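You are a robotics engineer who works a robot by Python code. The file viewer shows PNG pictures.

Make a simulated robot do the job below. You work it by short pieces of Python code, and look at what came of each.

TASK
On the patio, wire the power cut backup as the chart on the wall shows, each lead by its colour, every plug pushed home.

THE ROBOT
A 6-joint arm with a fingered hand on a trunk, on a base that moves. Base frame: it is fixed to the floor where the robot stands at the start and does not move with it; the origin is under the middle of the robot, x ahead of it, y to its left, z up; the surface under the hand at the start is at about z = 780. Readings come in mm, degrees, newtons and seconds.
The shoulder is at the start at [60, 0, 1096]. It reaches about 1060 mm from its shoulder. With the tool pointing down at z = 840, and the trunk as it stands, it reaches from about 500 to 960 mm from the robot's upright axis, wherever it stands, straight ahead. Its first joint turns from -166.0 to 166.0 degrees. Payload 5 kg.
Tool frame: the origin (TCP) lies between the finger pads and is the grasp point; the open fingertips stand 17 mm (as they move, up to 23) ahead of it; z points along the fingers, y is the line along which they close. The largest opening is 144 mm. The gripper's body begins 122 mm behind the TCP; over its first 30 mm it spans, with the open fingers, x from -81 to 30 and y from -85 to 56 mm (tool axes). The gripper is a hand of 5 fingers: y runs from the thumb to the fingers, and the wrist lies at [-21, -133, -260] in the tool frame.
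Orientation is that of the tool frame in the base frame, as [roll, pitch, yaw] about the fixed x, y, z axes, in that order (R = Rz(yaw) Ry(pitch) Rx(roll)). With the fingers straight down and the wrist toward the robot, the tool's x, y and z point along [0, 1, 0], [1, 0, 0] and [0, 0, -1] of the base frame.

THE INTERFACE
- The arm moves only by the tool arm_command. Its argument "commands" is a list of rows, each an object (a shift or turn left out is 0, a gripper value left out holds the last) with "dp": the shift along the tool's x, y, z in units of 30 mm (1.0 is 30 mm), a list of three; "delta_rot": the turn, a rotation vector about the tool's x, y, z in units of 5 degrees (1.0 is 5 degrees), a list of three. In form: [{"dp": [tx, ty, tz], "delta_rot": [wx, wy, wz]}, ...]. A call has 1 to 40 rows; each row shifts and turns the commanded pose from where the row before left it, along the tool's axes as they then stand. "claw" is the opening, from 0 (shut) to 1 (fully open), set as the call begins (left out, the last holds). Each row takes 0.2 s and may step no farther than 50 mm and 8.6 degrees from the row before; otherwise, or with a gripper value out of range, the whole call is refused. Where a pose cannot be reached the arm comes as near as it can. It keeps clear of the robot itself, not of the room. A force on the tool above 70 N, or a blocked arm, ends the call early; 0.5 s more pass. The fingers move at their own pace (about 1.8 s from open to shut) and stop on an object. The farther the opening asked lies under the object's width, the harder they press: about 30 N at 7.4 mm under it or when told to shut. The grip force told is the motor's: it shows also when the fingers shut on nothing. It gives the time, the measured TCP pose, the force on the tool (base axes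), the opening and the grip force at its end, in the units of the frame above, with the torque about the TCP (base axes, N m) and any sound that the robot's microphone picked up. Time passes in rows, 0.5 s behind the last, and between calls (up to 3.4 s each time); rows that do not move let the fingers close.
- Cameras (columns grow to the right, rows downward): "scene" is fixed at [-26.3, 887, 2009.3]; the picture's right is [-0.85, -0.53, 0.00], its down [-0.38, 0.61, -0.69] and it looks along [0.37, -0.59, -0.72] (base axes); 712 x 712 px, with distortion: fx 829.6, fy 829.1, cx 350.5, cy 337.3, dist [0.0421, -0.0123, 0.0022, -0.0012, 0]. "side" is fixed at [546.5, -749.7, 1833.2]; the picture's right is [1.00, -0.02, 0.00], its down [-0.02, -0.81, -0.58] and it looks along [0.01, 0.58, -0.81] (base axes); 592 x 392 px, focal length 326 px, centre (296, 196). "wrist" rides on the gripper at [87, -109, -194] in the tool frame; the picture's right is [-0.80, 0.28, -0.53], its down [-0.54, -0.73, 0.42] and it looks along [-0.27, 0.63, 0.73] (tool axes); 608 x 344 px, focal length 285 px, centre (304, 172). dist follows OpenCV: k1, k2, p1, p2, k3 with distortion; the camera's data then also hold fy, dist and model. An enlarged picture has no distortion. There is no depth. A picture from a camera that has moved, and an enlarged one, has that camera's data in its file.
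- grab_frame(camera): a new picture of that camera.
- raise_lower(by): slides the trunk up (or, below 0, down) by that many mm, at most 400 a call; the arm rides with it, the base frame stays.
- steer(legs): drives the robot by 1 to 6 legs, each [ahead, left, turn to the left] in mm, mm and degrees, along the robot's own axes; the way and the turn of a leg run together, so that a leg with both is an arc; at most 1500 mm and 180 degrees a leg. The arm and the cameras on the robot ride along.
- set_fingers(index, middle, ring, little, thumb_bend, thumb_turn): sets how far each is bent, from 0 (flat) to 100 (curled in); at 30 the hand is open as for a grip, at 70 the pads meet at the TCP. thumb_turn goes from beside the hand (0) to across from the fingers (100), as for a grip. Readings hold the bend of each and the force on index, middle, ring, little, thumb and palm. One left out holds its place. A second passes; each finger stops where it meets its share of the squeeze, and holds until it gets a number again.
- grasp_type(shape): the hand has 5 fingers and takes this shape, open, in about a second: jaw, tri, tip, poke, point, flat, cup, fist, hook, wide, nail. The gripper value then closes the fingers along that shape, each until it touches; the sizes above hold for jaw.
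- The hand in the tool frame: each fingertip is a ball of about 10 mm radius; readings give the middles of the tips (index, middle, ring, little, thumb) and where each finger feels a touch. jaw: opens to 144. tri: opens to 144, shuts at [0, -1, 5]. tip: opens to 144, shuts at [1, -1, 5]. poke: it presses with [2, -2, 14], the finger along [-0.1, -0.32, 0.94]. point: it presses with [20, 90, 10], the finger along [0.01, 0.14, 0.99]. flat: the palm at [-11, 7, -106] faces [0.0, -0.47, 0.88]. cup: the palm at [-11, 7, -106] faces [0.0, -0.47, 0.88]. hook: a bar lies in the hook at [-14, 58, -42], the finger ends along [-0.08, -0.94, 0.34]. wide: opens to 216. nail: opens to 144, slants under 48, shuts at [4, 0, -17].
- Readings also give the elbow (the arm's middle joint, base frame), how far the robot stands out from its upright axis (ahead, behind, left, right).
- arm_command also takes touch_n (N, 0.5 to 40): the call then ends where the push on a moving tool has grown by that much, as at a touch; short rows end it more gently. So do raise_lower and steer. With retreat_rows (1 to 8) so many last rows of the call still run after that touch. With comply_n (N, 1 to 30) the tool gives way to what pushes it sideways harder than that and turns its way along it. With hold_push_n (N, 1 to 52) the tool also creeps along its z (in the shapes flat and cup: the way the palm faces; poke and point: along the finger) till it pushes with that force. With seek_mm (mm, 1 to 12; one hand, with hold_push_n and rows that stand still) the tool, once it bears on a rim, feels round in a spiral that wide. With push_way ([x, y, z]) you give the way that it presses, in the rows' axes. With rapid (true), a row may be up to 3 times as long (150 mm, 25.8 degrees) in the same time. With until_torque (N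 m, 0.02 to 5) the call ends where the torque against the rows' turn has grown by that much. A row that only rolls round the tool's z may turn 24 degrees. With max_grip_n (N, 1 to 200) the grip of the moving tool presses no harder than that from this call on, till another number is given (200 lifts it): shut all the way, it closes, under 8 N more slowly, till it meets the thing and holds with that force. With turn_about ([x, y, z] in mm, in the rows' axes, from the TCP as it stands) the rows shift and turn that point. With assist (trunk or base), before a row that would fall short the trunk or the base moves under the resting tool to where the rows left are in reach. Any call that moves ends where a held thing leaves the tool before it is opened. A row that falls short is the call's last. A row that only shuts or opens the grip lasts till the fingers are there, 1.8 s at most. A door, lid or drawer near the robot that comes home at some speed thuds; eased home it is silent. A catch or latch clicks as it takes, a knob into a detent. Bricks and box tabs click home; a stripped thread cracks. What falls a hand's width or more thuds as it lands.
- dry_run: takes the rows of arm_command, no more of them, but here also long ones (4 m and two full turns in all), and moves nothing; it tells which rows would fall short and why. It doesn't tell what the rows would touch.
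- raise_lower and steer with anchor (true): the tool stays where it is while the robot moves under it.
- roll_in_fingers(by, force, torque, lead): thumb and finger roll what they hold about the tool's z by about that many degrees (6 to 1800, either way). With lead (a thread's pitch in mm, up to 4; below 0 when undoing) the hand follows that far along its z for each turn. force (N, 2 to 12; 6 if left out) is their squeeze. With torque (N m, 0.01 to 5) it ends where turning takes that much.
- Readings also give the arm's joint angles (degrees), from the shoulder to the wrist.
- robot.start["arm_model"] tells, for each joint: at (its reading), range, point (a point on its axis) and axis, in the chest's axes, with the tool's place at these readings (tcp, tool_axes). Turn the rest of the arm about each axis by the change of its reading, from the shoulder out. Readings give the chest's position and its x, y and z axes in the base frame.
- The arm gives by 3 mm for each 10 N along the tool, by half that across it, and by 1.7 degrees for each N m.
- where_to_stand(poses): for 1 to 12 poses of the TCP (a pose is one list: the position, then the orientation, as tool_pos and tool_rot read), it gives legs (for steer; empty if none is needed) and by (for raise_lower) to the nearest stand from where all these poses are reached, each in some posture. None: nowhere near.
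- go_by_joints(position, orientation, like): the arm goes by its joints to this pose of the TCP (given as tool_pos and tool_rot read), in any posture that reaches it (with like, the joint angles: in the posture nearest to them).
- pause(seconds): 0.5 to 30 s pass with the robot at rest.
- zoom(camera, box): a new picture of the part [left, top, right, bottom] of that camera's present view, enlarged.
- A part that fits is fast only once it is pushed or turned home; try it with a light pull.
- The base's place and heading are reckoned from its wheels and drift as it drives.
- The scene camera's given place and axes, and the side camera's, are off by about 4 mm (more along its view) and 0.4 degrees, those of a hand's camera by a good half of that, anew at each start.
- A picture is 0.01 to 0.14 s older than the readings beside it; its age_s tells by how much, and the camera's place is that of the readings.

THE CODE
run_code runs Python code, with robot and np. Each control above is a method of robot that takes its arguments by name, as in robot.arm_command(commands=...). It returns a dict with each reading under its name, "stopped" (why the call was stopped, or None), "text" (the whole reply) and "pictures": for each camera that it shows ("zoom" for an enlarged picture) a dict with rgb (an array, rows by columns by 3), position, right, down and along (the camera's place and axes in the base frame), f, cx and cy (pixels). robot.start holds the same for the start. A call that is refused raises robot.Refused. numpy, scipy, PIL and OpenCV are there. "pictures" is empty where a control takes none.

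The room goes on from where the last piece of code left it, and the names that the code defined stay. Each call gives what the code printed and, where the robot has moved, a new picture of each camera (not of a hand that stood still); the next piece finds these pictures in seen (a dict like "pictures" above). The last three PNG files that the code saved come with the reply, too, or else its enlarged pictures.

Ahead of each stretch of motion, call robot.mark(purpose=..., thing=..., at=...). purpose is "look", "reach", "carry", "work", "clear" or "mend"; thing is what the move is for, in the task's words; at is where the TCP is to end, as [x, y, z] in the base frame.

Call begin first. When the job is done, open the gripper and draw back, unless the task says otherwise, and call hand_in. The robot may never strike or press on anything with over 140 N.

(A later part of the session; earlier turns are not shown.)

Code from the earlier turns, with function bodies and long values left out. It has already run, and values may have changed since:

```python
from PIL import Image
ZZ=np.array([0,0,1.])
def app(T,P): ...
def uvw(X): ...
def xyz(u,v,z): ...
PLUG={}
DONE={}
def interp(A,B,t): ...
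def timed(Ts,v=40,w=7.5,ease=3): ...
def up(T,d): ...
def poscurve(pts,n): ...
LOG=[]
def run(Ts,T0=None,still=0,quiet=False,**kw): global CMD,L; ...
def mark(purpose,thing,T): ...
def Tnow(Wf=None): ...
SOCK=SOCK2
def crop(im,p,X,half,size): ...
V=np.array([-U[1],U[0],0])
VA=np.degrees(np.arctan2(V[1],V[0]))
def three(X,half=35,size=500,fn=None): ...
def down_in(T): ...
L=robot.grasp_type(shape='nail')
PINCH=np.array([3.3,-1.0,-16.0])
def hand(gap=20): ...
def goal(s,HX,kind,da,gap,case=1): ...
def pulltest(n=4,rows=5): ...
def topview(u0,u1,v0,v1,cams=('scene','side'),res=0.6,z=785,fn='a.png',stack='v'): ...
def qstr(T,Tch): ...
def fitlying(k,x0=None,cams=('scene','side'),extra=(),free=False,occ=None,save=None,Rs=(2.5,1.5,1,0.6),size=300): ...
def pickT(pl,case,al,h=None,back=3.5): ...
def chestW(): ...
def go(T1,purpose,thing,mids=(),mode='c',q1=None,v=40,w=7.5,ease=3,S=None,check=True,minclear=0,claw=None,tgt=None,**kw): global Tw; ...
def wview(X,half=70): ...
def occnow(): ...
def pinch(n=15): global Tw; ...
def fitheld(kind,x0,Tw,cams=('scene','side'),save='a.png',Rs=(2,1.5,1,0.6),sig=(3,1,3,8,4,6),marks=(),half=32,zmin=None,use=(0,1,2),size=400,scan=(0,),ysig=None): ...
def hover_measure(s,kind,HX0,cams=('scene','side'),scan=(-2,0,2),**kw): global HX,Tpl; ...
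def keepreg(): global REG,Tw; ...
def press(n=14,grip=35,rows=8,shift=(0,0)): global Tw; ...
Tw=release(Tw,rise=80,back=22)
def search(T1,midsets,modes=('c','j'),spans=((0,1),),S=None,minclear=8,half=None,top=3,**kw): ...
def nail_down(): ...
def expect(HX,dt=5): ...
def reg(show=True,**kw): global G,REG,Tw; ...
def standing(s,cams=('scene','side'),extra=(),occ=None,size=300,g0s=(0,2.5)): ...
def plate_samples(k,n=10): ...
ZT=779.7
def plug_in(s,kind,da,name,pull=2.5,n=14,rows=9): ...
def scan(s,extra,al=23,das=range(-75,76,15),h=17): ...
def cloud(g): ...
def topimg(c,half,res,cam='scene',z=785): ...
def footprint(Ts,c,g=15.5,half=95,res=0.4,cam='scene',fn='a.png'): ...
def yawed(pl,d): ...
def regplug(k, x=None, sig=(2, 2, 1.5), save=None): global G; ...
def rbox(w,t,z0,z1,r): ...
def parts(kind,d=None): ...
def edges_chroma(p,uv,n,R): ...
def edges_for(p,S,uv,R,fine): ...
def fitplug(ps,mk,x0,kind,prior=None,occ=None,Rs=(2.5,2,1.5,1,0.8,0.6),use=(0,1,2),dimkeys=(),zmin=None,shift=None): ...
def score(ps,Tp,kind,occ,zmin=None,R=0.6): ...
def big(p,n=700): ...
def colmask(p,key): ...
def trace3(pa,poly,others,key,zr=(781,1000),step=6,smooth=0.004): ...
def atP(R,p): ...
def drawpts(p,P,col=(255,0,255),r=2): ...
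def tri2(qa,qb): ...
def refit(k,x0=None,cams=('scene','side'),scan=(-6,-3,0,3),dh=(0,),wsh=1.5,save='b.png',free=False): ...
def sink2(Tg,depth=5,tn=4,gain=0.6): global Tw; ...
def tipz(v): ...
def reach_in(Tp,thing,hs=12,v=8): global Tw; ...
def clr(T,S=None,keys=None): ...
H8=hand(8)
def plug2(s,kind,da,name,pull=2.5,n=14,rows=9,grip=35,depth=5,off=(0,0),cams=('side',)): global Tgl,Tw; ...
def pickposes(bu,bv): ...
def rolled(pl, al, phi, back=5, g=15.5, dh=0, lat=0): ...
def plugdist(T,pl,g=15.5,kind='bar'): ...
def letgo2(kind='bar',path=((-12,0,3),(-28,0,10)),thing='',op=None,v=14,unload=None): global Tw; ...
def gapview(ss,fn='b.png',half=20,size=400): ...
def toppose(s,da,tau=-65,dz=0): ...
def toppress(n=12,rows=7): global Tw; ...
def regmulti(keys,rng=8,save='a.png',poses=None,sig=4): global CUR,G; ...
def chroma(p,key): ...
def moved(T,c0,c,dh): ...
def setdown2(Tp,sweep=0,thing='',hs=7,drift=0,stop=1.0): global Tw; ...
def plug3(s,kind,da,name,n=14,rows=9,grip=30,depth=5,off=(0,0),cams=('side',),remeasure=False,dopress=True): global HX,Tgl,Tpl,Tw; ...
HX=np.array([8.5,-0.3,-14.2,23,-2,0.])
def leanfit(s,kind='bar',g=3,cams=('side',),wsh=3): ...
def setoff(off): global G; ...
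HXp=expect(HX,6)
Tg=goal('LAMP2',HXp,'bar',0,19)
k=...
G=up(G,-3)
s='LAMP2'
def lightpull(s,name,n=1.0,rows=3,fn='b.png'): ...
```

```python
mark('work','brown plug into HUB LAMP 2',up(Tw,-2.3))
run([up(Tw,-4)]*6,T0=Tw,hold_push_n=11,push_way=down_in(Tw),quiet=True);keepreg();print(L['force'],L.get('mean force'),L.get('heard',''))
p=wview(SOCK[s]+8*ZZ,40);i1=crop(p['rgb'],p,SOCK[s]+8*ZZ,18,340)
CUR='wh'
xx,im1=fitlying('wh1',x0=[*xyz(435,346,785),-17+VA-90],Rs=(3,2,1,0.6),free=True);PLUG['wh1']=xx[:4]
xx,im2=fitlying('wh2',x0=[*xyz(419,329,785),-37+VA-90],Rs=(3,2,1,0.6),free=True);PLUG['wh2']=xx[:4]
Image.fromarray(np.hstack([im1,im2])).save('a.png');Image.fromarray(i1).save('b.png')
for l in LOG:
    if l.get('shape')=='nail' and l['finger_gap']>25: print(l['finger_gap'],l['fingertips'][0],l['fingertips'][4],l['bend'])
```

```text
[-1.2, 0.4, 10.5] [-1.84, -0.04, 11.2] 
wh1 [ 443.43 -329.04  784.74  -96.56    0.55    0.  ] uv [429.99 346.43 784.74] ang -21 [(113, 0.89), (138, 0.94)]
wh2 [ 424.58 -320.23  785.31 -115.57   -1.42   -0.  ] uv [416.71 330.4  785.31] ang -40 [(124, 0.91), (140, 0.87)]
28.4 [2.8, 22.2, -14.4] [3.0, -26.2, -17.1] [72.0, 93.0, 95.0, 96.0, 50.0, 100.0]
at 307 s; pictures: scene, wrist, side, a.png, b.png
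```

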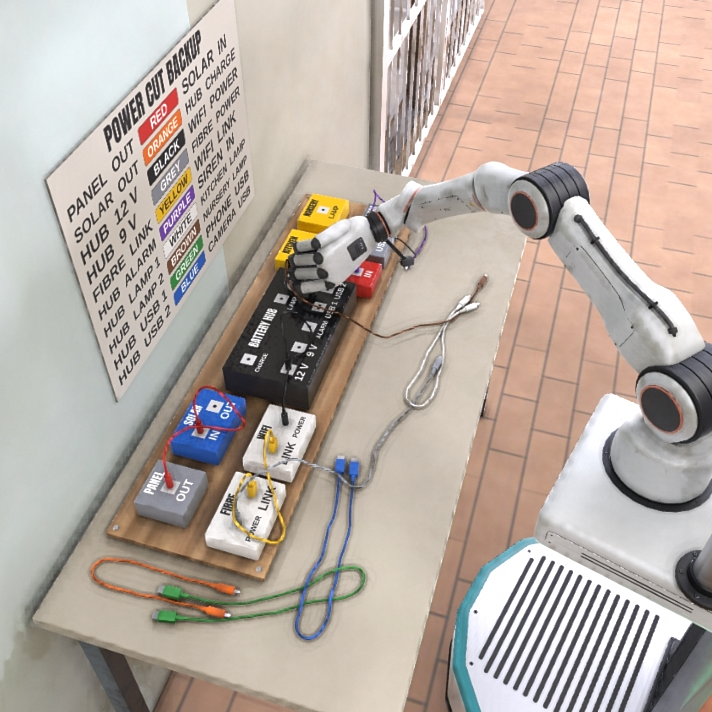

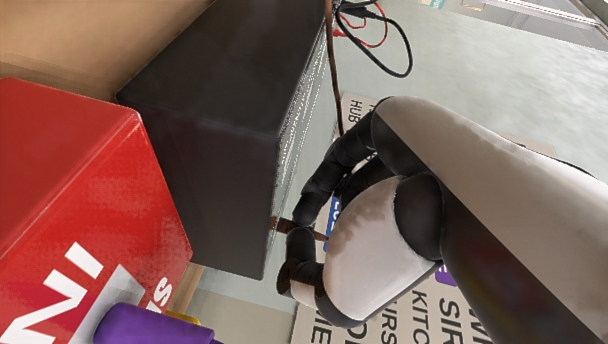

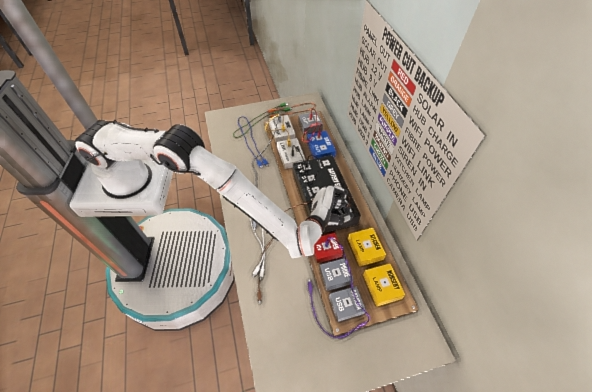

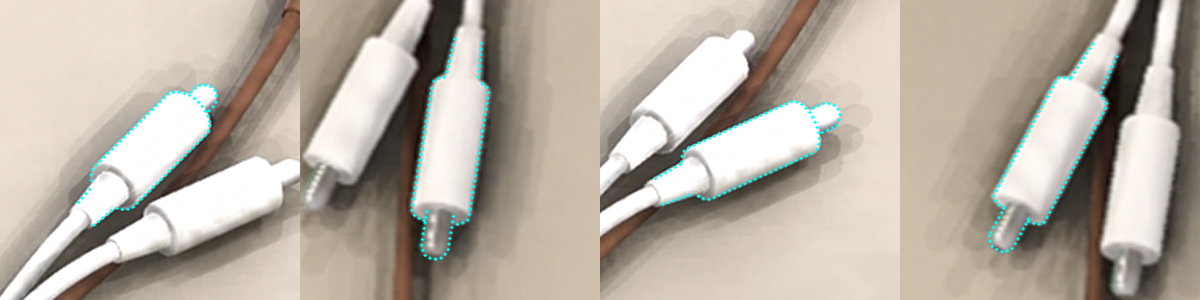

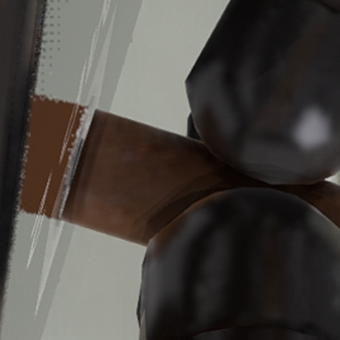

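```python
run([up(Tw,np.array([-0.5,0,-1.0]))]*3,T0=Tw,hold_push_n=15,push_way=down_in(Tw),quiet=True);keepreg();print(L['force'],L.get('mean force'),L.get('heard',''))
p=wview(SOCK[s]+8*ZZ,40);i2=crop(p['rgb'],p,SOCK[s]+8*ZZ,18,340)
def letgo2(kind='bar',path=((-12,0,3),(-28,0,10)),thing='',op=None,v=14,unload=None):
    global Tw
    T=Tw.copy();h=T[:3,2].copy();h[2]=0;h/=np.linalg.norm(h);y=np.cross(ZZ,h)*np.sign(T[:3,1]@np.cross(ZZ,h))
    un=max(0,L['force'][2]-4)/3.5 if unload is None else unload;T1=up(T,un)
    ss,P,s=poscurve([np.zeros(3)]+[a*h+b*y+c*ZZ for a,b,c in path],40);Ts=timed([up(T1,p) for p in P],v=v,ease=3)
    mark('clear',thing,Ts[-1]);run([T1]*2+Ts,T0=T,claw=(op or(16 if kind=='bar' else 21))/144);keepreg()
letgo2('bar',path=((-12,0,2),(-30,-4,9)),thing='brown plug in HUB LAMP 2',op=15);reg()
p=wview(SOCK[s]+8*ZZ,40);i3=crop(p['rgb'],p,SOCK[s]+8*ZZ,18,340);Image.fromarray(np.hstack([i1,i2,i3])).save('b.png')
# straddle of wh1 with the index side raised
pl=PLUG['wh1']
for dyaw in(0,10,20):
  for back in(-8,-3,3):
    for phi in(-4,-7):
        T=rolled(yawed(pl,dyaw),27,phi,back=back,lat=-2.0);Q=cloud(15.5);ni=(Q[:,1]>0)&(Q[:,1]<12)&(Q[:,2]>-9)
        for h in np.arange(0,14,0.5):
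            if plugdist(up(T,h),PLUG['wh2'])>0: break
        print(dyaw,back,phi,'lift',h,'index nail %.1f'%(app(up(T,h),Q[ni])[:,2].min()-ZT),'own',plugdist(up(T,h),pl),qstr(T,chestW()).split('/')[0])
```

```text
[-2.9, -0.3, 14.9] [-1.96, 0.34, 14.37] 
t309.4 pinch[ 709.8 -134.6  879.6] psi/tau[105.  -65.2] F[-0.2, -0.4, 0.4] Tq[0.0, 0.02, -0.02] gap15.8 grip0.0 ff[0.0, 0.0, 0.0, 0.1, 0.0] tips[[4.7, 17.9, -15.0], [2.4, -20.0, -18.1]] q[ 28  60  72  56  88 133] err[-1.5  9.1 -6.1] [-0.1  0.2  0.8]  {"joints allow a turn about the tool's z of": [100.0, -120.0]}
pnp [-0.11 -0.16  0.22 -0.02 -0.02  0.02] sd [1.31 0.62 0.47] SIREN:0.5 REJECTED
0 -8 -4 lift 8.0 index nail 9.4 own 4.7 [17, 62, 68, -64, 110, 153] 
0 -8 -7 lift 5.5 index nail 8.8 own 4.1 [17, 64, 65, -67, 116, 148] 
0 -3 -4 lift 8.5 index nail 9.9 own 4.9 [17, 62, 69, -64, 110, 153] 
0 -3 -7 lift 6.0 index nail 9.3 own 4.1 [17, 64, 65, -67, 116, 148] 
0 3 -4 lift 8.5 index nail 9.9 own 4.9 [16, 62, 69, -63, 110, 153] 
0 3 -7 lift 6.5 index nail 9.8 own 4.1 [16, 64, 65, -67, 116, 149] 
10 -8 -4 lift 4.0 index nail 5.4 own 1.9 [15, 58, 76, -65, 101, 154] 
10 -8 -7 lift 1.5 index nail 4.8 own 2.2 [15, 60, 73, -68, 106, 150] 
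10 -3 -4 lift 7.5 index nail 8.9 own 3.9 [15, 58, 77, -65, 101, 154] 
10 -3 -7 lift 5.5 index nail 8.8 own 4.2 [15, 60, 74, -67, 106, 150] 
10 3 -4 lift 8.5 index nail 9.9 own 4.1 [14, 57, 77, -65, 101, 155] 
10 3 -7 lift 6.0 index nail 9.3 own 3.2 [14, 59, 74, -67, 106, 151] 
20 -8 -4 lift 0.0 index nail 1.4 own 0.1 [14, 54, 84, -67, 92, 155] 
20 -8 -7 lift 0.0 index nail 3.3 own 0.2 [14, 56, 82, -69, 96, 152] 
20 -3 -4 lift 4.5 index nail 5.9 own 0.9 [14, 54, 85, -67, 92, 156] 
20 -3 -7 lift 2.0 index nail 5.3 own 0.8 [13, 55, 82, -69, 96, 153] 
20 3 -4 lift 8.0 index nail 9.4 own 2.8 [13, 53, 86, -67, 92, 156] 
20 3 -7 lift 6.0 index nail 9.3 own 2.1 [13, 55, 83, -69, 96, 153]
at 309 s; pictures: scene, wrist, side, b.png
```

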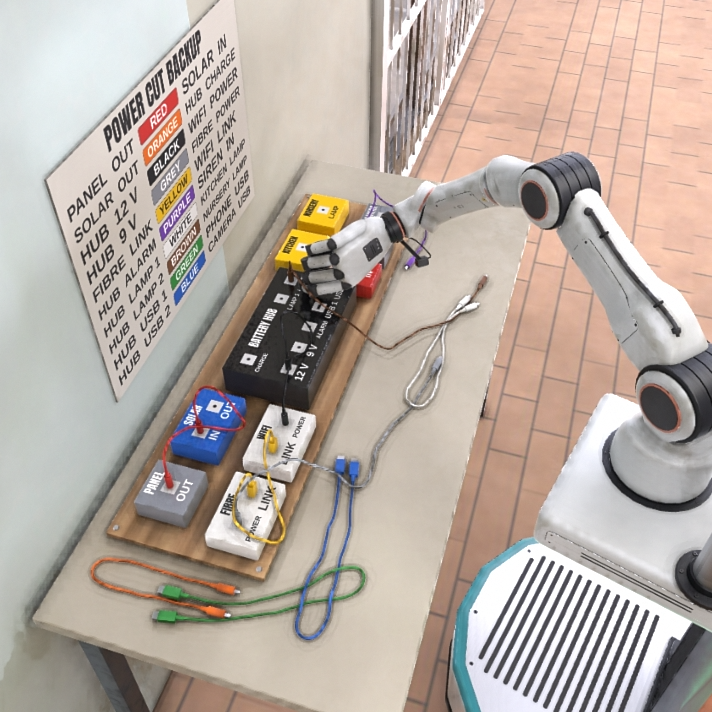

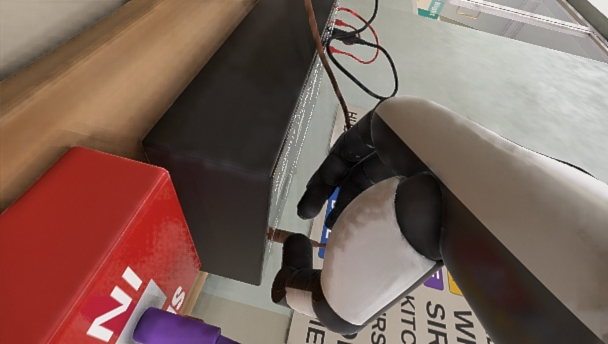

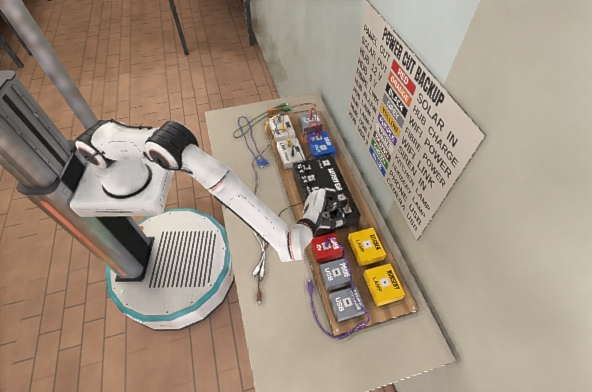

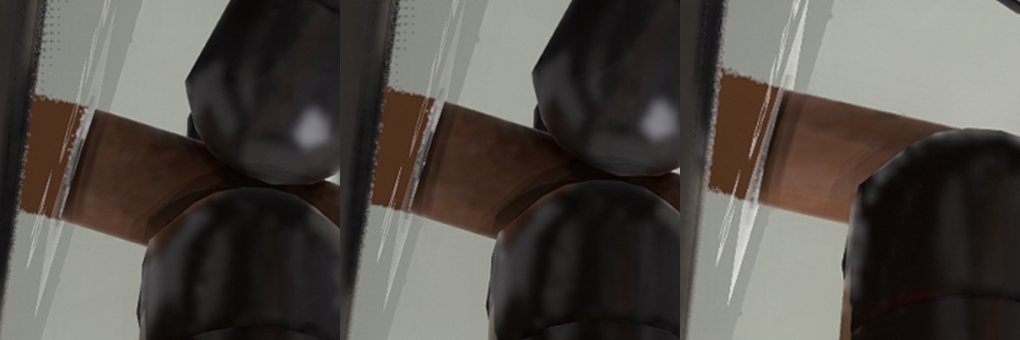

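```python
Ta=up(rolled(yawed(pl,20),27,-7,back=-8,lat=-1.0),2.5)
pl1=np.array([*xyz(430.5,386,785),12+VA-90]);Tb=pickT(pl1,1,27,back=5)
def sweep_path(Ta,Tb,hs=(0,0,0,0,0),n=21,lag=1.6,hend=1.0):
    pa_,pb_=app(Ta,PINCH),app(Tb,PINCH);y=Ta[:3,1].copy();y[2]=0;y/=np.linalg.norm(y);a=np.cross(ZZ,y);d=pb_-pa_;out=[]
    for t in np.linspace(0,1,n):
        R=interp(Ta,Tb,t**lag)[:3,:3];p=pa_+y*(d@y)*t+a*(d@a)*t**lag+ZZ*((d[2]+hend)*t**3)+ZZ*np.interp(t,np.linspace(0,1,len(hs)),hs);out.append(atP(R,p))
    return out
SP=sweep_path(Ta,Tb,hs=(0,0.5,1.5,2,0));Q=cloud(15.5)
for T in SP[::2]: print(uvw(app(T,PINCH)),'wh2',plugdist(T,PLUG['wh2']),'low %.1f'%(app(T,Q)[:,2].min()-ZT),'index nail %.1f'%(app(T,Q[ni])[:,2].min()-ZT))
print([plugdist(up(Ta,h),PLUG['wh2']) for h in(0,3,6,10)],[plugdist(up(Ta,h),pl) for h in(0,3,6,10)],qstr(Tb,chestW()))
Th=up(Ta,22)
k=search(Th,[[xyz(335,620,915),xyz(400,500,915),xyz(432,400,875)],[xyz(330,620,925),xyz(400,500,935),xyz(435,400,885)]],modes=('j',),S=hand(15),minclear=5,lift=(0,0,0),pre=(0,0,15),half=1)
```

```text
[438.   347.27 795.14] wh2 3.0 low 2.0 index nail 5.8
[437.75 351.02 795.34] wh2 4.1 low 2.4 index nail 6.0
[437.15 354.78 795.52] wh2 4.9 low 2.8 index nail 6.1
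[436.31 358.54 795.75] wh2 4.3 low 3.4 index nail 6.2
[435.27 362.3  796.02] wh2 3.6 low 3.9 index nail 6.4
[434.04 366.07 796.21] wh2 3.1 low 4.3 index nail 6.4
[432.65 369.84 796.1 ] wh2 2.9 low 4.3 index nail 6.1
[431.1  373.62 795.87] wh2 3.1 low 4.2 index nail 5.7
[429.4  377.4  794.98] wh2 3.5 low 3.4 index nail 4.7
[427.57 381.18 793.44] wh2 4.1 low 2.1 index nail 2.9
[425.61 384.96 791.71] wh2 3.6 low 0.5 index nail 1.0
[np.float64(3.0), np.float64(5.1), np.float64(7.4), np.float64(10.5)] [np.float64(1.3), np.float64(2.4), np.float64(4.2), np.float64(6.9)] [11, 49, 91, -68, 79, 158] / [11, 49, 91, 157, -79, 23] self119 arm107
501 mids 0 j  {'ok': True, 'q': [14, 53, 83, -70, 98, 150], 'marg': 22, 'jump': 3, 'clear': (14.2, 'HUB', (8, 46, -31)), 'arm': 118, 'selfc': 111, 'rot': 130, 'jt': 217, 'mid': (40.3, 'HUB')}
505 mids 1 j  {'ok': True, 'q': [14, 53, 83, -70, 98, 150], 'marg': 22, 'jump': 3, 'clear': (14.2, 'HUB', (8, 46, -31)), 'arm': 119, 'selfc': 111, 'rot': 131, 'jt': 219, 'mid': (42.8, 'relief LAMP2')}
315,652,876 ψ104 τ-65 e4 | 331,626,913 ψ111 τ-61 e-4 | 356,583,915 ψ121 τ-51 e-15 | 391,519,915 ψ138 τ-32 e-24 | 412,466,908 ψ157 τ-8 e-24 | 429,410,880 ψ176 τ13 e-13 | 436,363,852 ψ-171 τ23 e0 | 438,347,817 ψ-166 τ27 e7
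at 309 s; pictures: none, as the robot has not moved
```

```python
def retune(off=(4,-7,0)):
    global G
    G=up(G,np.array(off,float)-(app(G@Tnow(),PINCH)-app(Tnow(),PINCH)));keepreg()
go(Th,'reach','white plug for KITCHEN LAMP',S=hand(15),v=34,w=7,ease=4,tgt=Tb,**k)
retune((3.5,-6.5,0))
CUR='br';xx,im=fitlying('br2',x0=[*xyz(506,321,785),-7+VA-90],cams=('side',),Rs=(3,2,1,0.6));PLUG['br2']=xx[:4]
regmulti(['wh1','wh2','br2'],rng=6);print(uvw(app(Tw,PINCH)),uvw(app(Th,PINCH)))
three(PLUG['wh1'][:3],55) if False else None
```

```text
23 {'ok': True, 'q': [14, 53, 83, -70, 98, 150], 'marg': 22, 'jump': 2, 'clear': (14.2, 'HUB', (8, 46, -31)), 'arm': 110, 'selfc': 111, 'rot': 130, 'jt': 217, 'mid': (40.6, 'HUB')}
t314.5 pinch[ 444.9 -330.1  821.7] psi/tau[-166.5   27.6] F[0.4, 0.5, -0.1] Tq[0.01, -0.02, 0.01] gap15.8 grip0.1 ff[0.0, 0.1, 0.0, 0.1, 0.0] tips[[4.7, 17.9, -15.0], [2.4, -20.0, -18.1]] q[ 14  54  82 -70  98 151] err[-1.3  6.4  4.6] [-0.4 -0.1  0.1]  {"joints allow a turn about the tool's z of": [40.0, -140.0]}
br2 [ 436.99 -407.89  784.88  -85.02    0.09    0.  ] uv [504.68 320.36 784.88] ang -10 [(144, 0.97)]
wh1 [-1.3  0.9] [(18, 1.0)]; wh2 [-1.   0.6] [(86, 0.83)]; br2 [-0.9  1.1] [(139, 0.98)]; 
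regmulti [ 0.58 -0.6  -1.15  0.05  0.    0.07] res [ 0.1 -0.4 -0.1  0.4] offset [ 4.08 -7.1  -1.15]
[438.4  348.97 820.62] [438.   347.27 817.14]
at 314 s; pictures: scene, wrist, side, a.png
```

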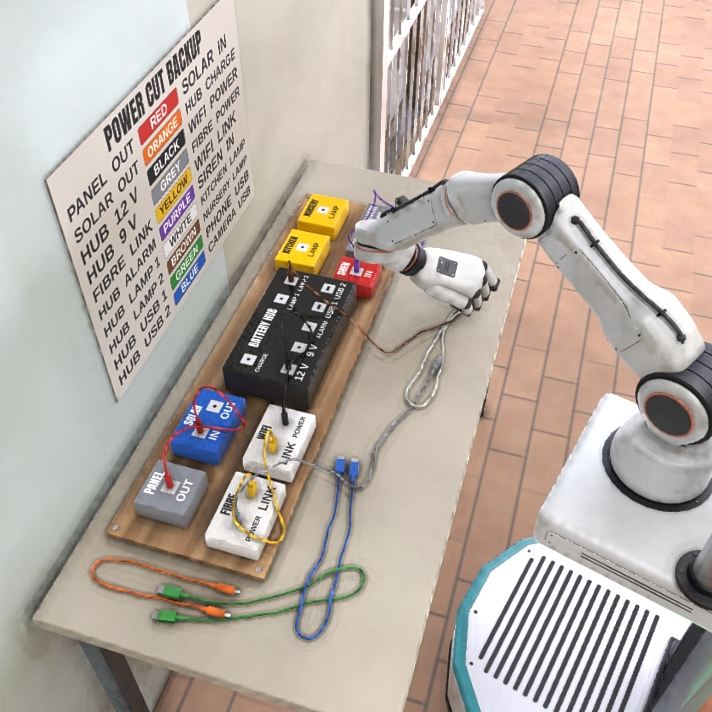

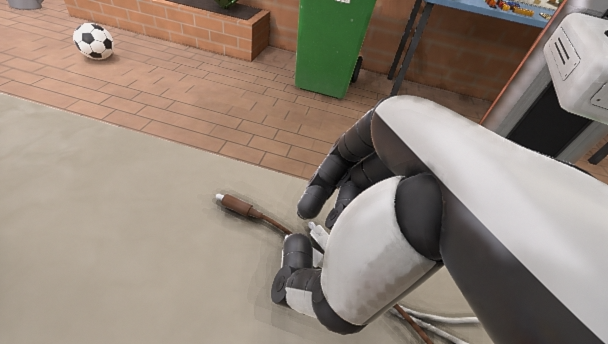

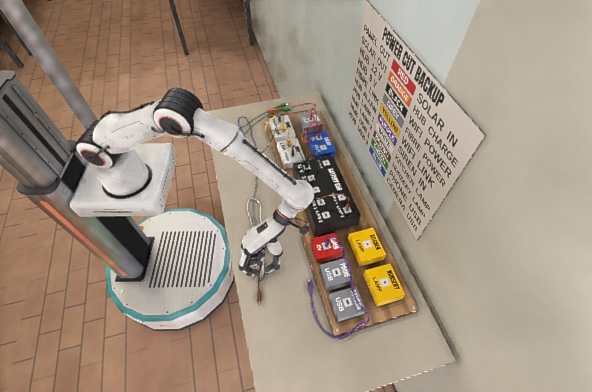

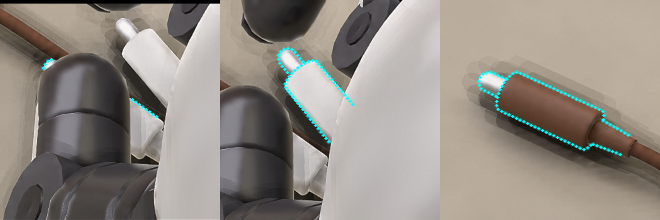

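```python
Ts=[interp(Tw,up(Ta,12),t) for t in np.linspace(0,1,5)]+[up(Ta,6),up(Ta,2)]+SP
mark('reach','white plug for KITCHEN LAMP',Ts[-1]);Tt=timed(Ts,v=6,w=4,ease=2);print(len(Tt));run(Tt,T0=Tw);keepreg()
CUR='wh';HX,Tpl=fitheld('bar',[5.5,2.5,-8.5,27,0,0],Tw,scan=(-9,-6,-3,0,3,6),cams=('side',),sig=(3,3,3,3,12,3),save='b.png')
three(pl1[:3]-15*V,75)
```

```text
13
t317.4 pinch[ 476.6 -308.4  790.9] psi/tau[-153.    26.8] F[0.4, 0.6, 0.0] Tq[0.01, 0.03, 0.0] gap15.8 grip0.1 ff[0.1, 0.1, 0.1, 0.1, 0.0] tips[[4.7, 17.9, -15.0], [2.4, -20.0, -18.1]] q[ 11  50  91 -68  78 158] err[-3.1  6.7 -0.9] [0.2 0.1 0.4]  {"joints allow a turn about the tool's z of": [40.0, -110.0]}
held [ 6.75  3.45 -7.7  24.78  3.6   0.  ] back 6.9 [(133, 0.41), (120, 0.33)] [[-0.0, 0.0], [-0.0, 0.0]]
at 317 s; pictures: scene, wrist, side, b.png, a.png
```

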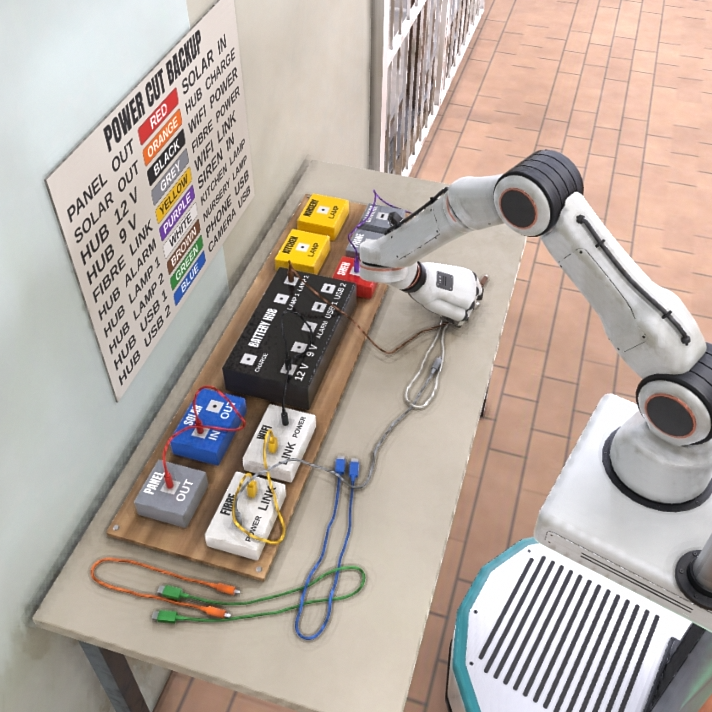

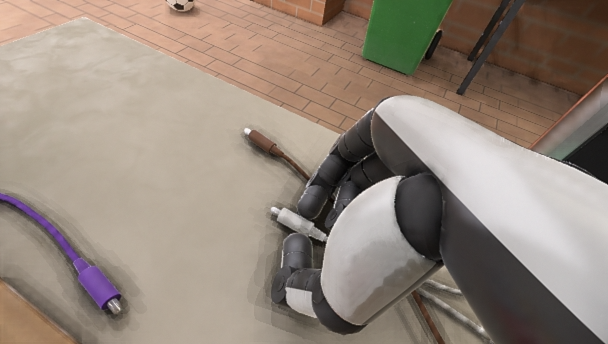

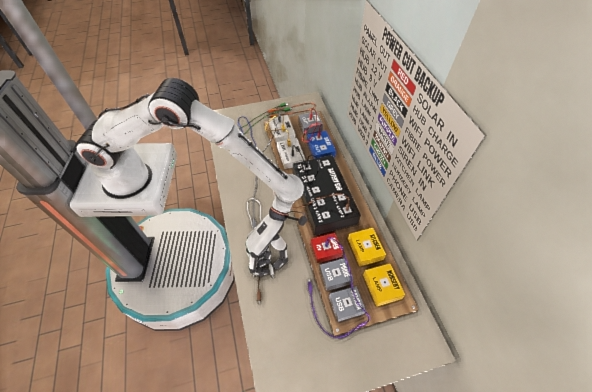

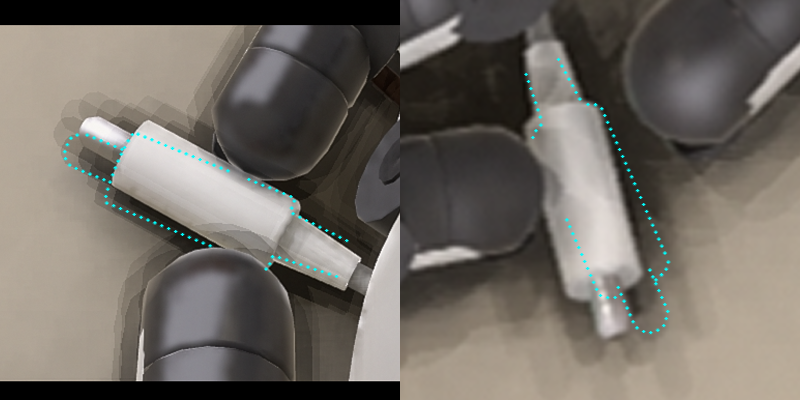

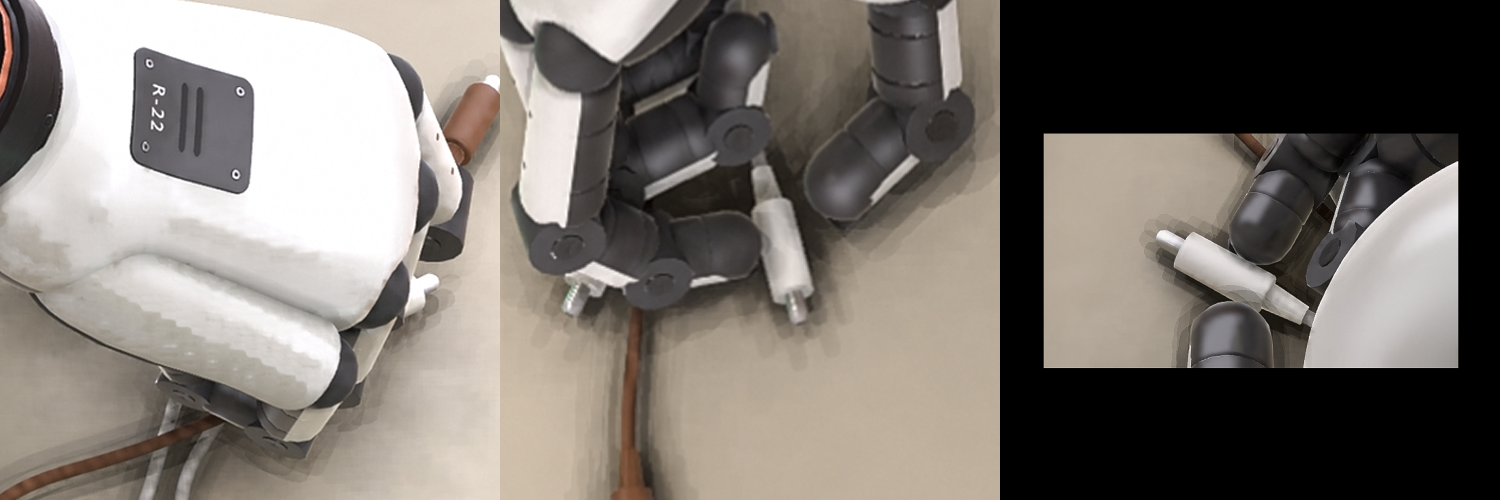

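```python
HX,Tpl=fitheld('bar',[5.5,4,-8.5,27,16,0],Tw,scan=(-3,0,3),cams=('side',),sig=(3,3,3,3,12,3),save='b.png')
c=Tpl[:3,3];hd=np.degrees(np.arctan2(Tpl[1,2],Tpl[0,2]));print(uvw(c),hd-VA+90)
for dy in(0,4,8):
    T=pickT([c[0],c[1],785,hd+dy],1,27,back=5);T=up(T,-2.0*T[:3,1]);print(dy,uvw(app(T,PINCH))-uvw(app(Tw,PINCH)),plugdist(T,PLUG['wh2']),qstr(T,chestW()).split('/')[0])
```

```text
held [ 6.06  5.38 -7.43 27.6  11.75 -0.  ] back 7.6 [(124, 0.69), (115, 0.85)] [[-0.0, 0.0], [-0.6, -0.3]]
[433.56 380.56 783.95] 0.1762919265359244
0 [ 2.5  -2.94  0.34] -1.1 [12, 54, 83, -64, 89, 157] 
4 [ 2.37 -3.29  0.34] 0.3 [12, 52, 86, -65, 85, 158] 
8 [ 2.27 -3.66  0.34] 1.9 [12, 51, 89, -67, 82, 158]
at 317 s; pictures: b.png
```

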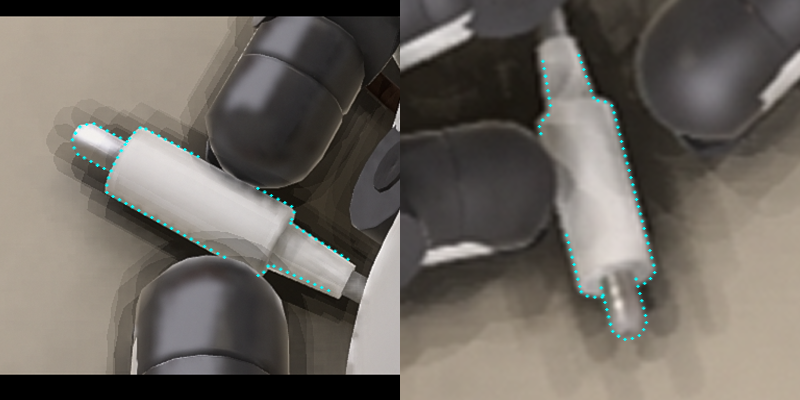

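```python
T1=pickT([*xyz(433.3,385,785),4+VA-90],1,27,back=5);print(plugdist(T1,PLUG['wh2']))
run([up(interp(Tw,T1,0.55),0.5),T1,T1,T1],T0=Tw,hold_push_n=2.5,push_way=down_in(Tw),quiet=True);keepreg();print(L['force'],L.get('touch'),nail_down())
pinch(15)
HX,Tpl=fitheld('bar',[6,-1,-9,27,3,0],Tw,scan=(-3,0,3),cams=('side',),save='b.png')
```

```text
1.7
[0.0, 0.2, 3.9] [[-2.5, 11.0, -6.9], None, None, None, [-3.1, -18.2, -7.4]] (True, False)
t319.9 pinch[ 476.7 -310.9  789.7] psi/tau[-160.8   27.2] F[-0.7, -0.4, 1.8] Tq[0.02, 0.0, -0.01] gap5.3 grip11.7 ff[5.7, 0.0, 0.1, 0.0, 5.4] tips[[5.3, 11.6, -15.8], [2.7, -13.8, -18.5]] q[ 12  53  85 -66  85 158] err[-2.4  7.5 -0.1] [ 0.  -0.2  0.5]  {'mean force': [-0.03, 0.28, 2.03], 'touch': [[2.4, 4.3, -14.4], None, None, None, [2.0, -7.2, -15.0]], "joints allow a turn about the tool's z of": [30.0, -120.0]}
held [  5.66  -0.89 -10.1   28.2   -1.03  -0.  ] back 4.9 [(95, 0.65), (92, 0.85)] [[-0.0, 0.0], [-0.2, -0.1]]
at 320 s; pictures: scene, wrist, side, b.png
```

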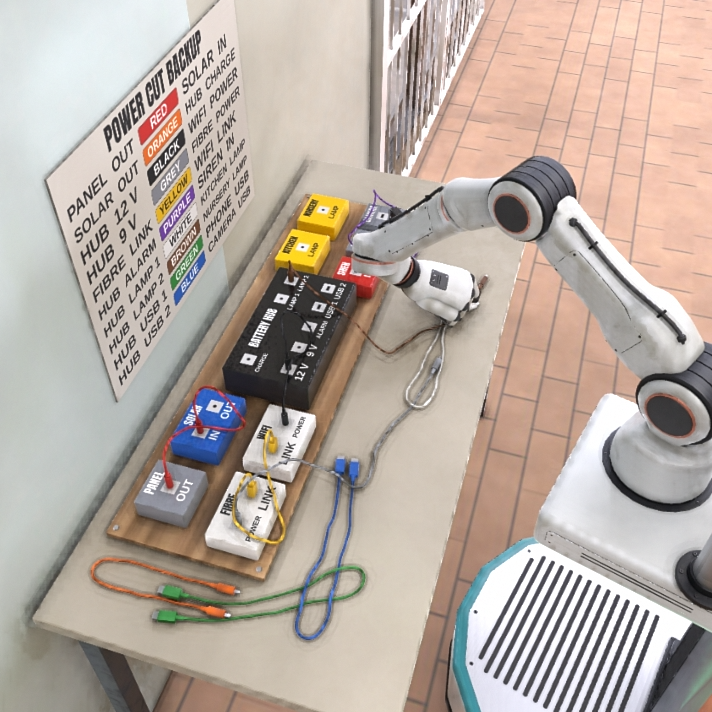

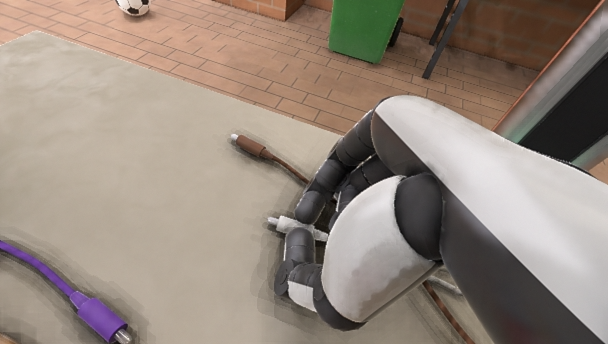

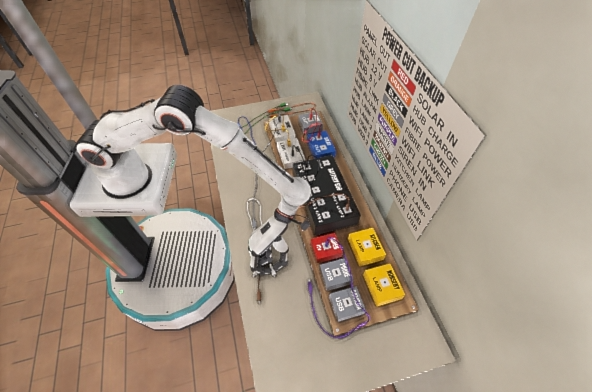

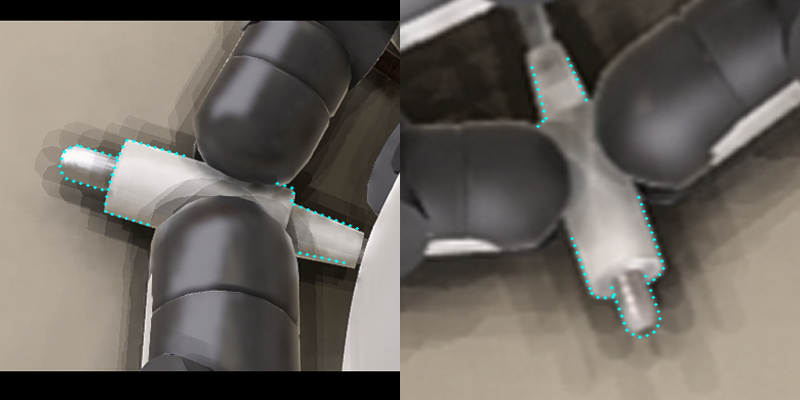

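```python
G=up(G,ZT+11-app(Tw,PINCH)[2]);keepreg();HXp=expect(HX,4.5);HXp[2]=-7;HXp[4]=-3
for da in(-50,-40,-30,-20,-10):
    Tg=goal('KITCHEN',HXp,'bar',da,19);print(da,clr(goal('KITCHEN',HXp,'bar',da,-9),H8)[:3],qstr(Tg,chestW()))
```

```text
-50 [(7.3, 'KITCHEN'), (8.8, 'HUB'), (9.1, 'plug LAMP2')] [20, 54, 84, 127, 44, 124] / [20, 54, 84, -30, -43, -34] self151 arm114
-40 [(7.3, 'KITCHEN'), (10.6, 'HUB'), (12.4, 'relief SIREN')] [24, 57, 79, 106, 50, 134] / [24, 56, 79, -48, -50, -20] self148 arm131
-30 [(5.1, 'relief SIREN'), (7.3, 'KITCHEN'), (14.4, 'HUB')] [27, 60, 72, 87, 59, 140] / [27, 60, 72, -61, -59, -8] self143 arm133
-20 [(2.4, 'relief SIREN'), (7.3, 'KITCHEN'), (15.8, 'plug SIREN')] [30, 66, 60, 71, 70, 145] / [30, 66, 60, -70, -70, 4] self136 arm130
-10 [(6.2, 'relief SIREN'), (7.3, 'KITCHEN'), (17.6, 'plug SIREN')] [31, 75, 42, 57, 83, 149] / [31, 75, 42, -75, -83, 17] self126 arm125
at 320 s; pictures: none, as the robot has not moved
```

```python
s='KITCHEN';da=-39;Tg=goal(s,HXp,'bar',da,19)
k=search(Tg,[[xyz(425,460,890),xyz(425,600,945),xyz(438,690,925)],[xyz(420,450,895),xyz(420,590,950),xyz(438,690,930)]],spans=((0,1),),S=H8,minclear=-2,lift=(0,0,22),pre=(0,0,18),half=1)
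ok=go(up(Tg,3),'carry','white plug to KITCHEN LAMP',S=H8,minclear=-2,v=30,w=6.5,ease=4,**k)
G=up(G,-3);CUR=None
reg(rng=8);e=hover_measure(s,'bar',HXp)
```

```text
641 mids 0 j  {'ok': True, 'q': [24, 57, 79, 104, 51, 134], 'marg': 14, 'jump': 4, 'clear': (-1.0, 'TABLE', (3, 12, -15)), 'arm': 99, 'selfc': 116, 'rot': 153, 'jt': 303, 'mid': (44.4, 'relief SIREN')}
642 mids 1 j  {'ok': True, 'q': [24, 57, 79, 104, 51, 134], 'marg': 14, 'jump': 4, 'clear': (-1.0, 'TABLE', (3, 12, -15)), 'arm': 99, 'selfc': 116, 'rot': 153, 'jt': 304, 'mid': (42.8, 'relief LAMP2')}
6162 mids 0 c (0, 1) {'ok': False, 'q': [20, 77, 19, -99, 181, 83], 'marg': -17, 'jump': 22, 'clear': (-1.0, 'TABLE', (3, 12, -15)), 'arm': 99, 'selfc': 71, 'rot': 164, 'jt': 318, 'mid': (49.7, 'TABLE')}
428,383,790 ψ-161 τ27 e0 | 428,391,831 ψ-166 τ24 e-6 | 425,442,878 ψ176 τ11 e-24 | 423,508,917 ψ142 τ-25 e-36 | 423,575,942 ψ109 τ-54 e-30 | 431,647,939 ψ85 τ-65 e-14 | 438,695,920 ψ71 τ-67 e-1 | 440,708,877 ψ65 τ-66 e2
28 {'ok': True, 'q': [24, 56, 79, 104, 51, 135], 'marg': 14, 'jump': 3, 'clear': (-1.0, 'TABLE', (3, 12, -15)), 'arm': 99, 'selfc': 116, 'rot': 153, 'jt': 303, 'mid': (43.6, 'relief LAMP2')}
t326.0 pinch[ 793.7 -239.2  878.9] psi/tau[ 66.  -66.2] F[-0.7, 1.0, 0.2] Tq[-0.01, 0.02, -0.02] gap1.6 grip7.1 ff[8.5, 0.0, 0.1, 0.1, 7.0] tips[[4.4, 10.8, -15.2], [2.6, -14.1, -16.8]] q[ 24  57  78 104  51 135] err[-3.   9.1 -1.6] [0.  0.1 0.4]  {'touch': [[2.6, 4.2, -10.2], None, None, None, [2.1, -6.7, -10.4]], "joints allow a turn about the tool's z of": [80.0, -60.0]}
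pnp [-4.22  1.77  0.04 -0.13  0.12  0.04] sd [0.12 0.15 0.06] SIREN:0.8 KITCHEN:0.6 
pnp [-0.01  0.12 -0.05 -0.09  0.01  0.02] sd [0.11 0.15 0.05] SIREN:0.8 KITCHEN:0.6 
held [ 4.08  0.   -5.53 22.27 -3.64 -0.  ] back 4.6 [(97, 0.65), (52, 0.96)] [[0.0, -0.0], [-0.0, 0.0], [0.1, 0.0]]
tip-socket (u,v,z) [-2.9  -1.8  17.31] lean(u,v) deg [-0.2 -1.9] yaw -38.7
at 327 s; pictures: scene, wrist, side, a.png
```

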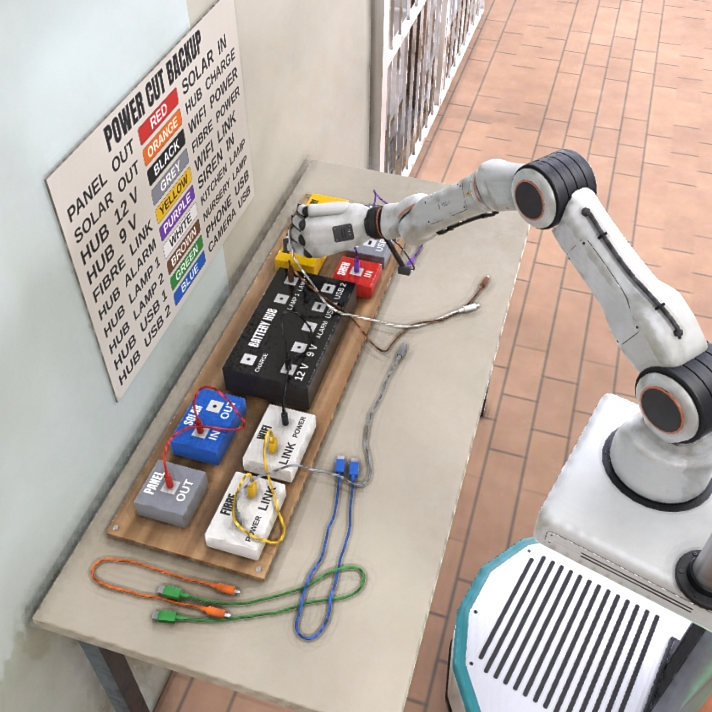

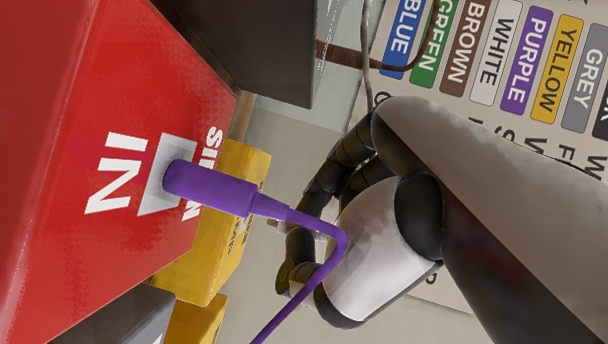

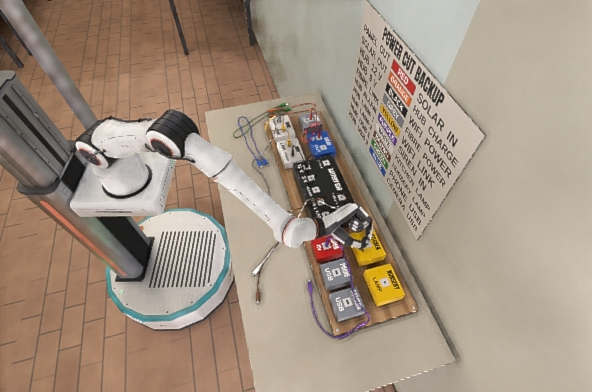

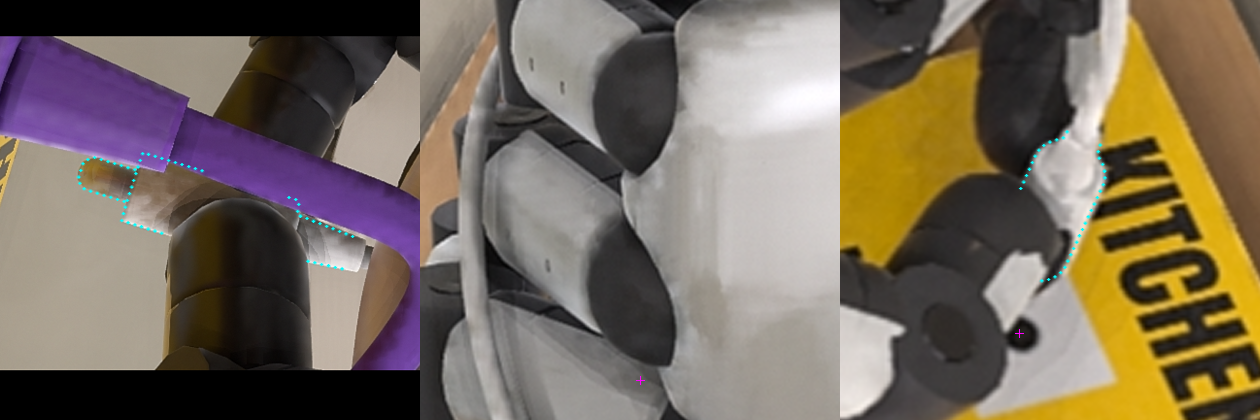

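```python
h=plug3(s,'bar',da,('white','KITCHEN LAMP'),grip=35,rows=10,remeasure=True)
```

```text
seated clearance [(6.6, 'KITCHEN'), (7.8, 'relief SIREN'), (9.6, 'HUB'), (19.5, 'plug SIREN')]
pnp [ 0.28 -0.59 -0.41  0.03  0.08 -0.11] sd [0.16 0.31 0.22] SIREN:0.8 
at 3.5: reading [-1.01 -0.06  4.61] camera [-0.34  0.04  4.18] [0.1, -1.0, -1.0]
held [ 3.51  0.22 -5.5  22.33 -3.79 -0.  ] back 4.1 [(96, 0.46), (58, 0.79)] [[-0.0, 0.0], [0.0, -0.0]]
tip-socket (u,v,z) [-0.37  0.38  4.72] lean(u,v) deg [-0. -0.] yaw -39.3
entered: tool vs rim pose [ 0.11  1.08 -1.38] F(u,v,z) [ 0.11 -0.75  0.2 ] stop 
pnp [-1.24 -0.41 -0.6   0.07 -0.04 -0.05] sd [0.21 0.32 0.21] SIREN:0.8 
held [ 3.59  0.08 -5.69 20.22 -4.9  -0.  ] back 3.7 [(90, 0.44), (53, 0.85)] [[-0.0, 0.0], [0.0, -0.0]]
tip-socket (u,v,z) [-0.02 -1.41 -1.96] lean(u,v) deg [-0.5 -2.4] yaw -39.2
at 332 s; pictures: scene, wrist, side, c.png, a.png
```

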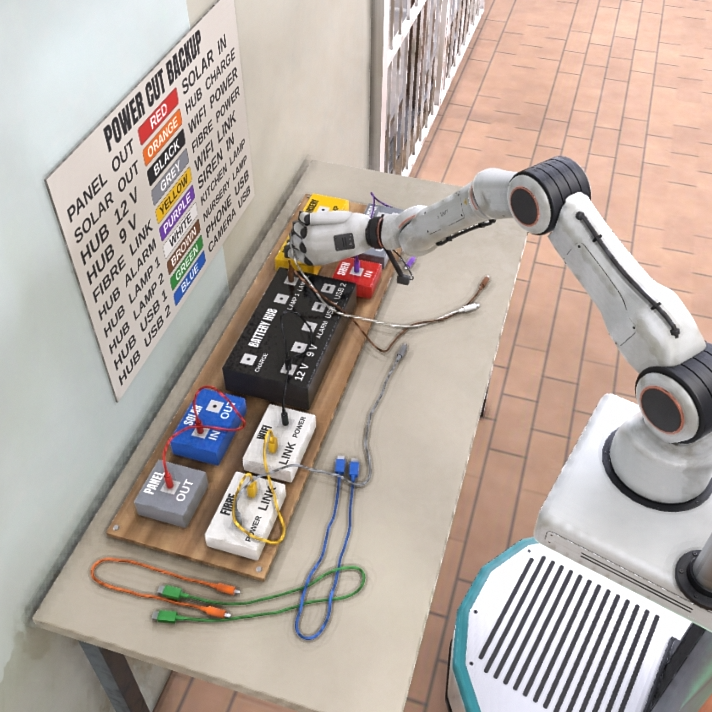

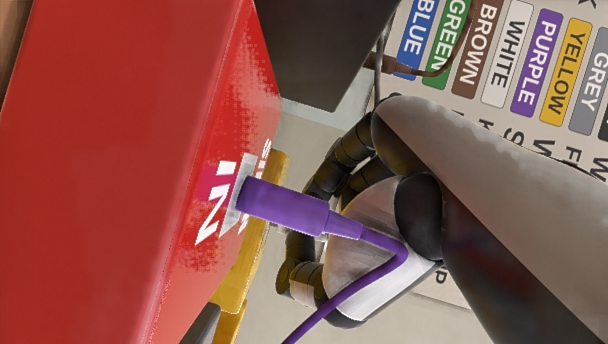

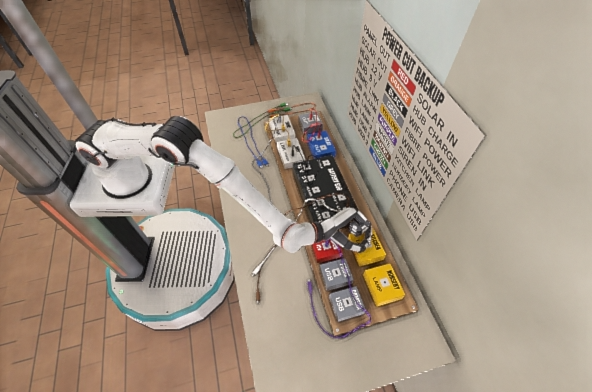

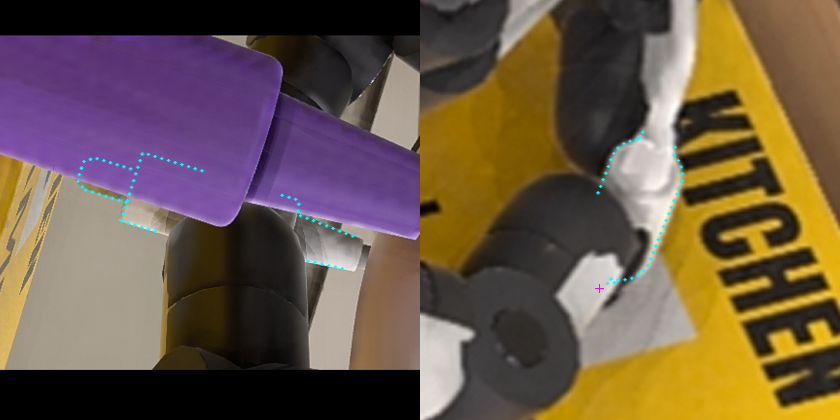

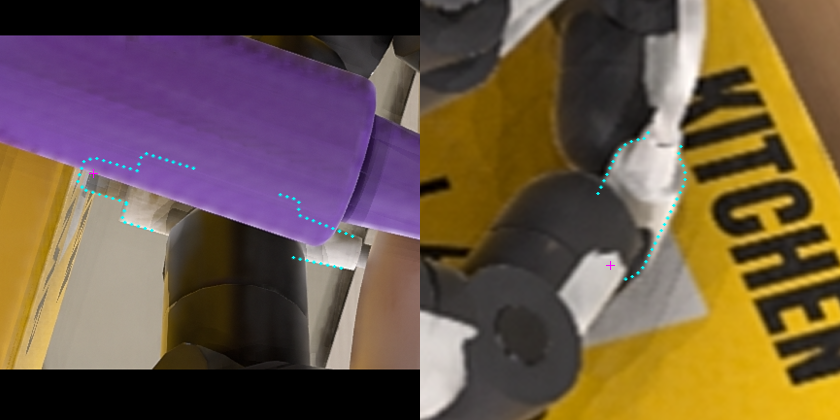

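```python
h=press(n=14,rows=11,grip=35)
gapview([s,'SIREN','LAMP2'],fn='b.png',half=18,size=400)
Image.fromarray(standing(s,cams=('side',),occ=occnow(),size=360)).save('a.png')
```

```text
press: sank 10.2 F [-1.9, 1.0, 13.7] mean [-1.09, 0.9, 9.55] grip 30.3 [[0.1, 4.9, -7.7], None, None, None, [1.4, -5.8, -7.3]] heard: snap 
KITCHEN gap 2.5 lean [1.1 1.5] [(54, 0.85)]
at 334 s; pictures: scene, wrist, side, b.png, a.png
```

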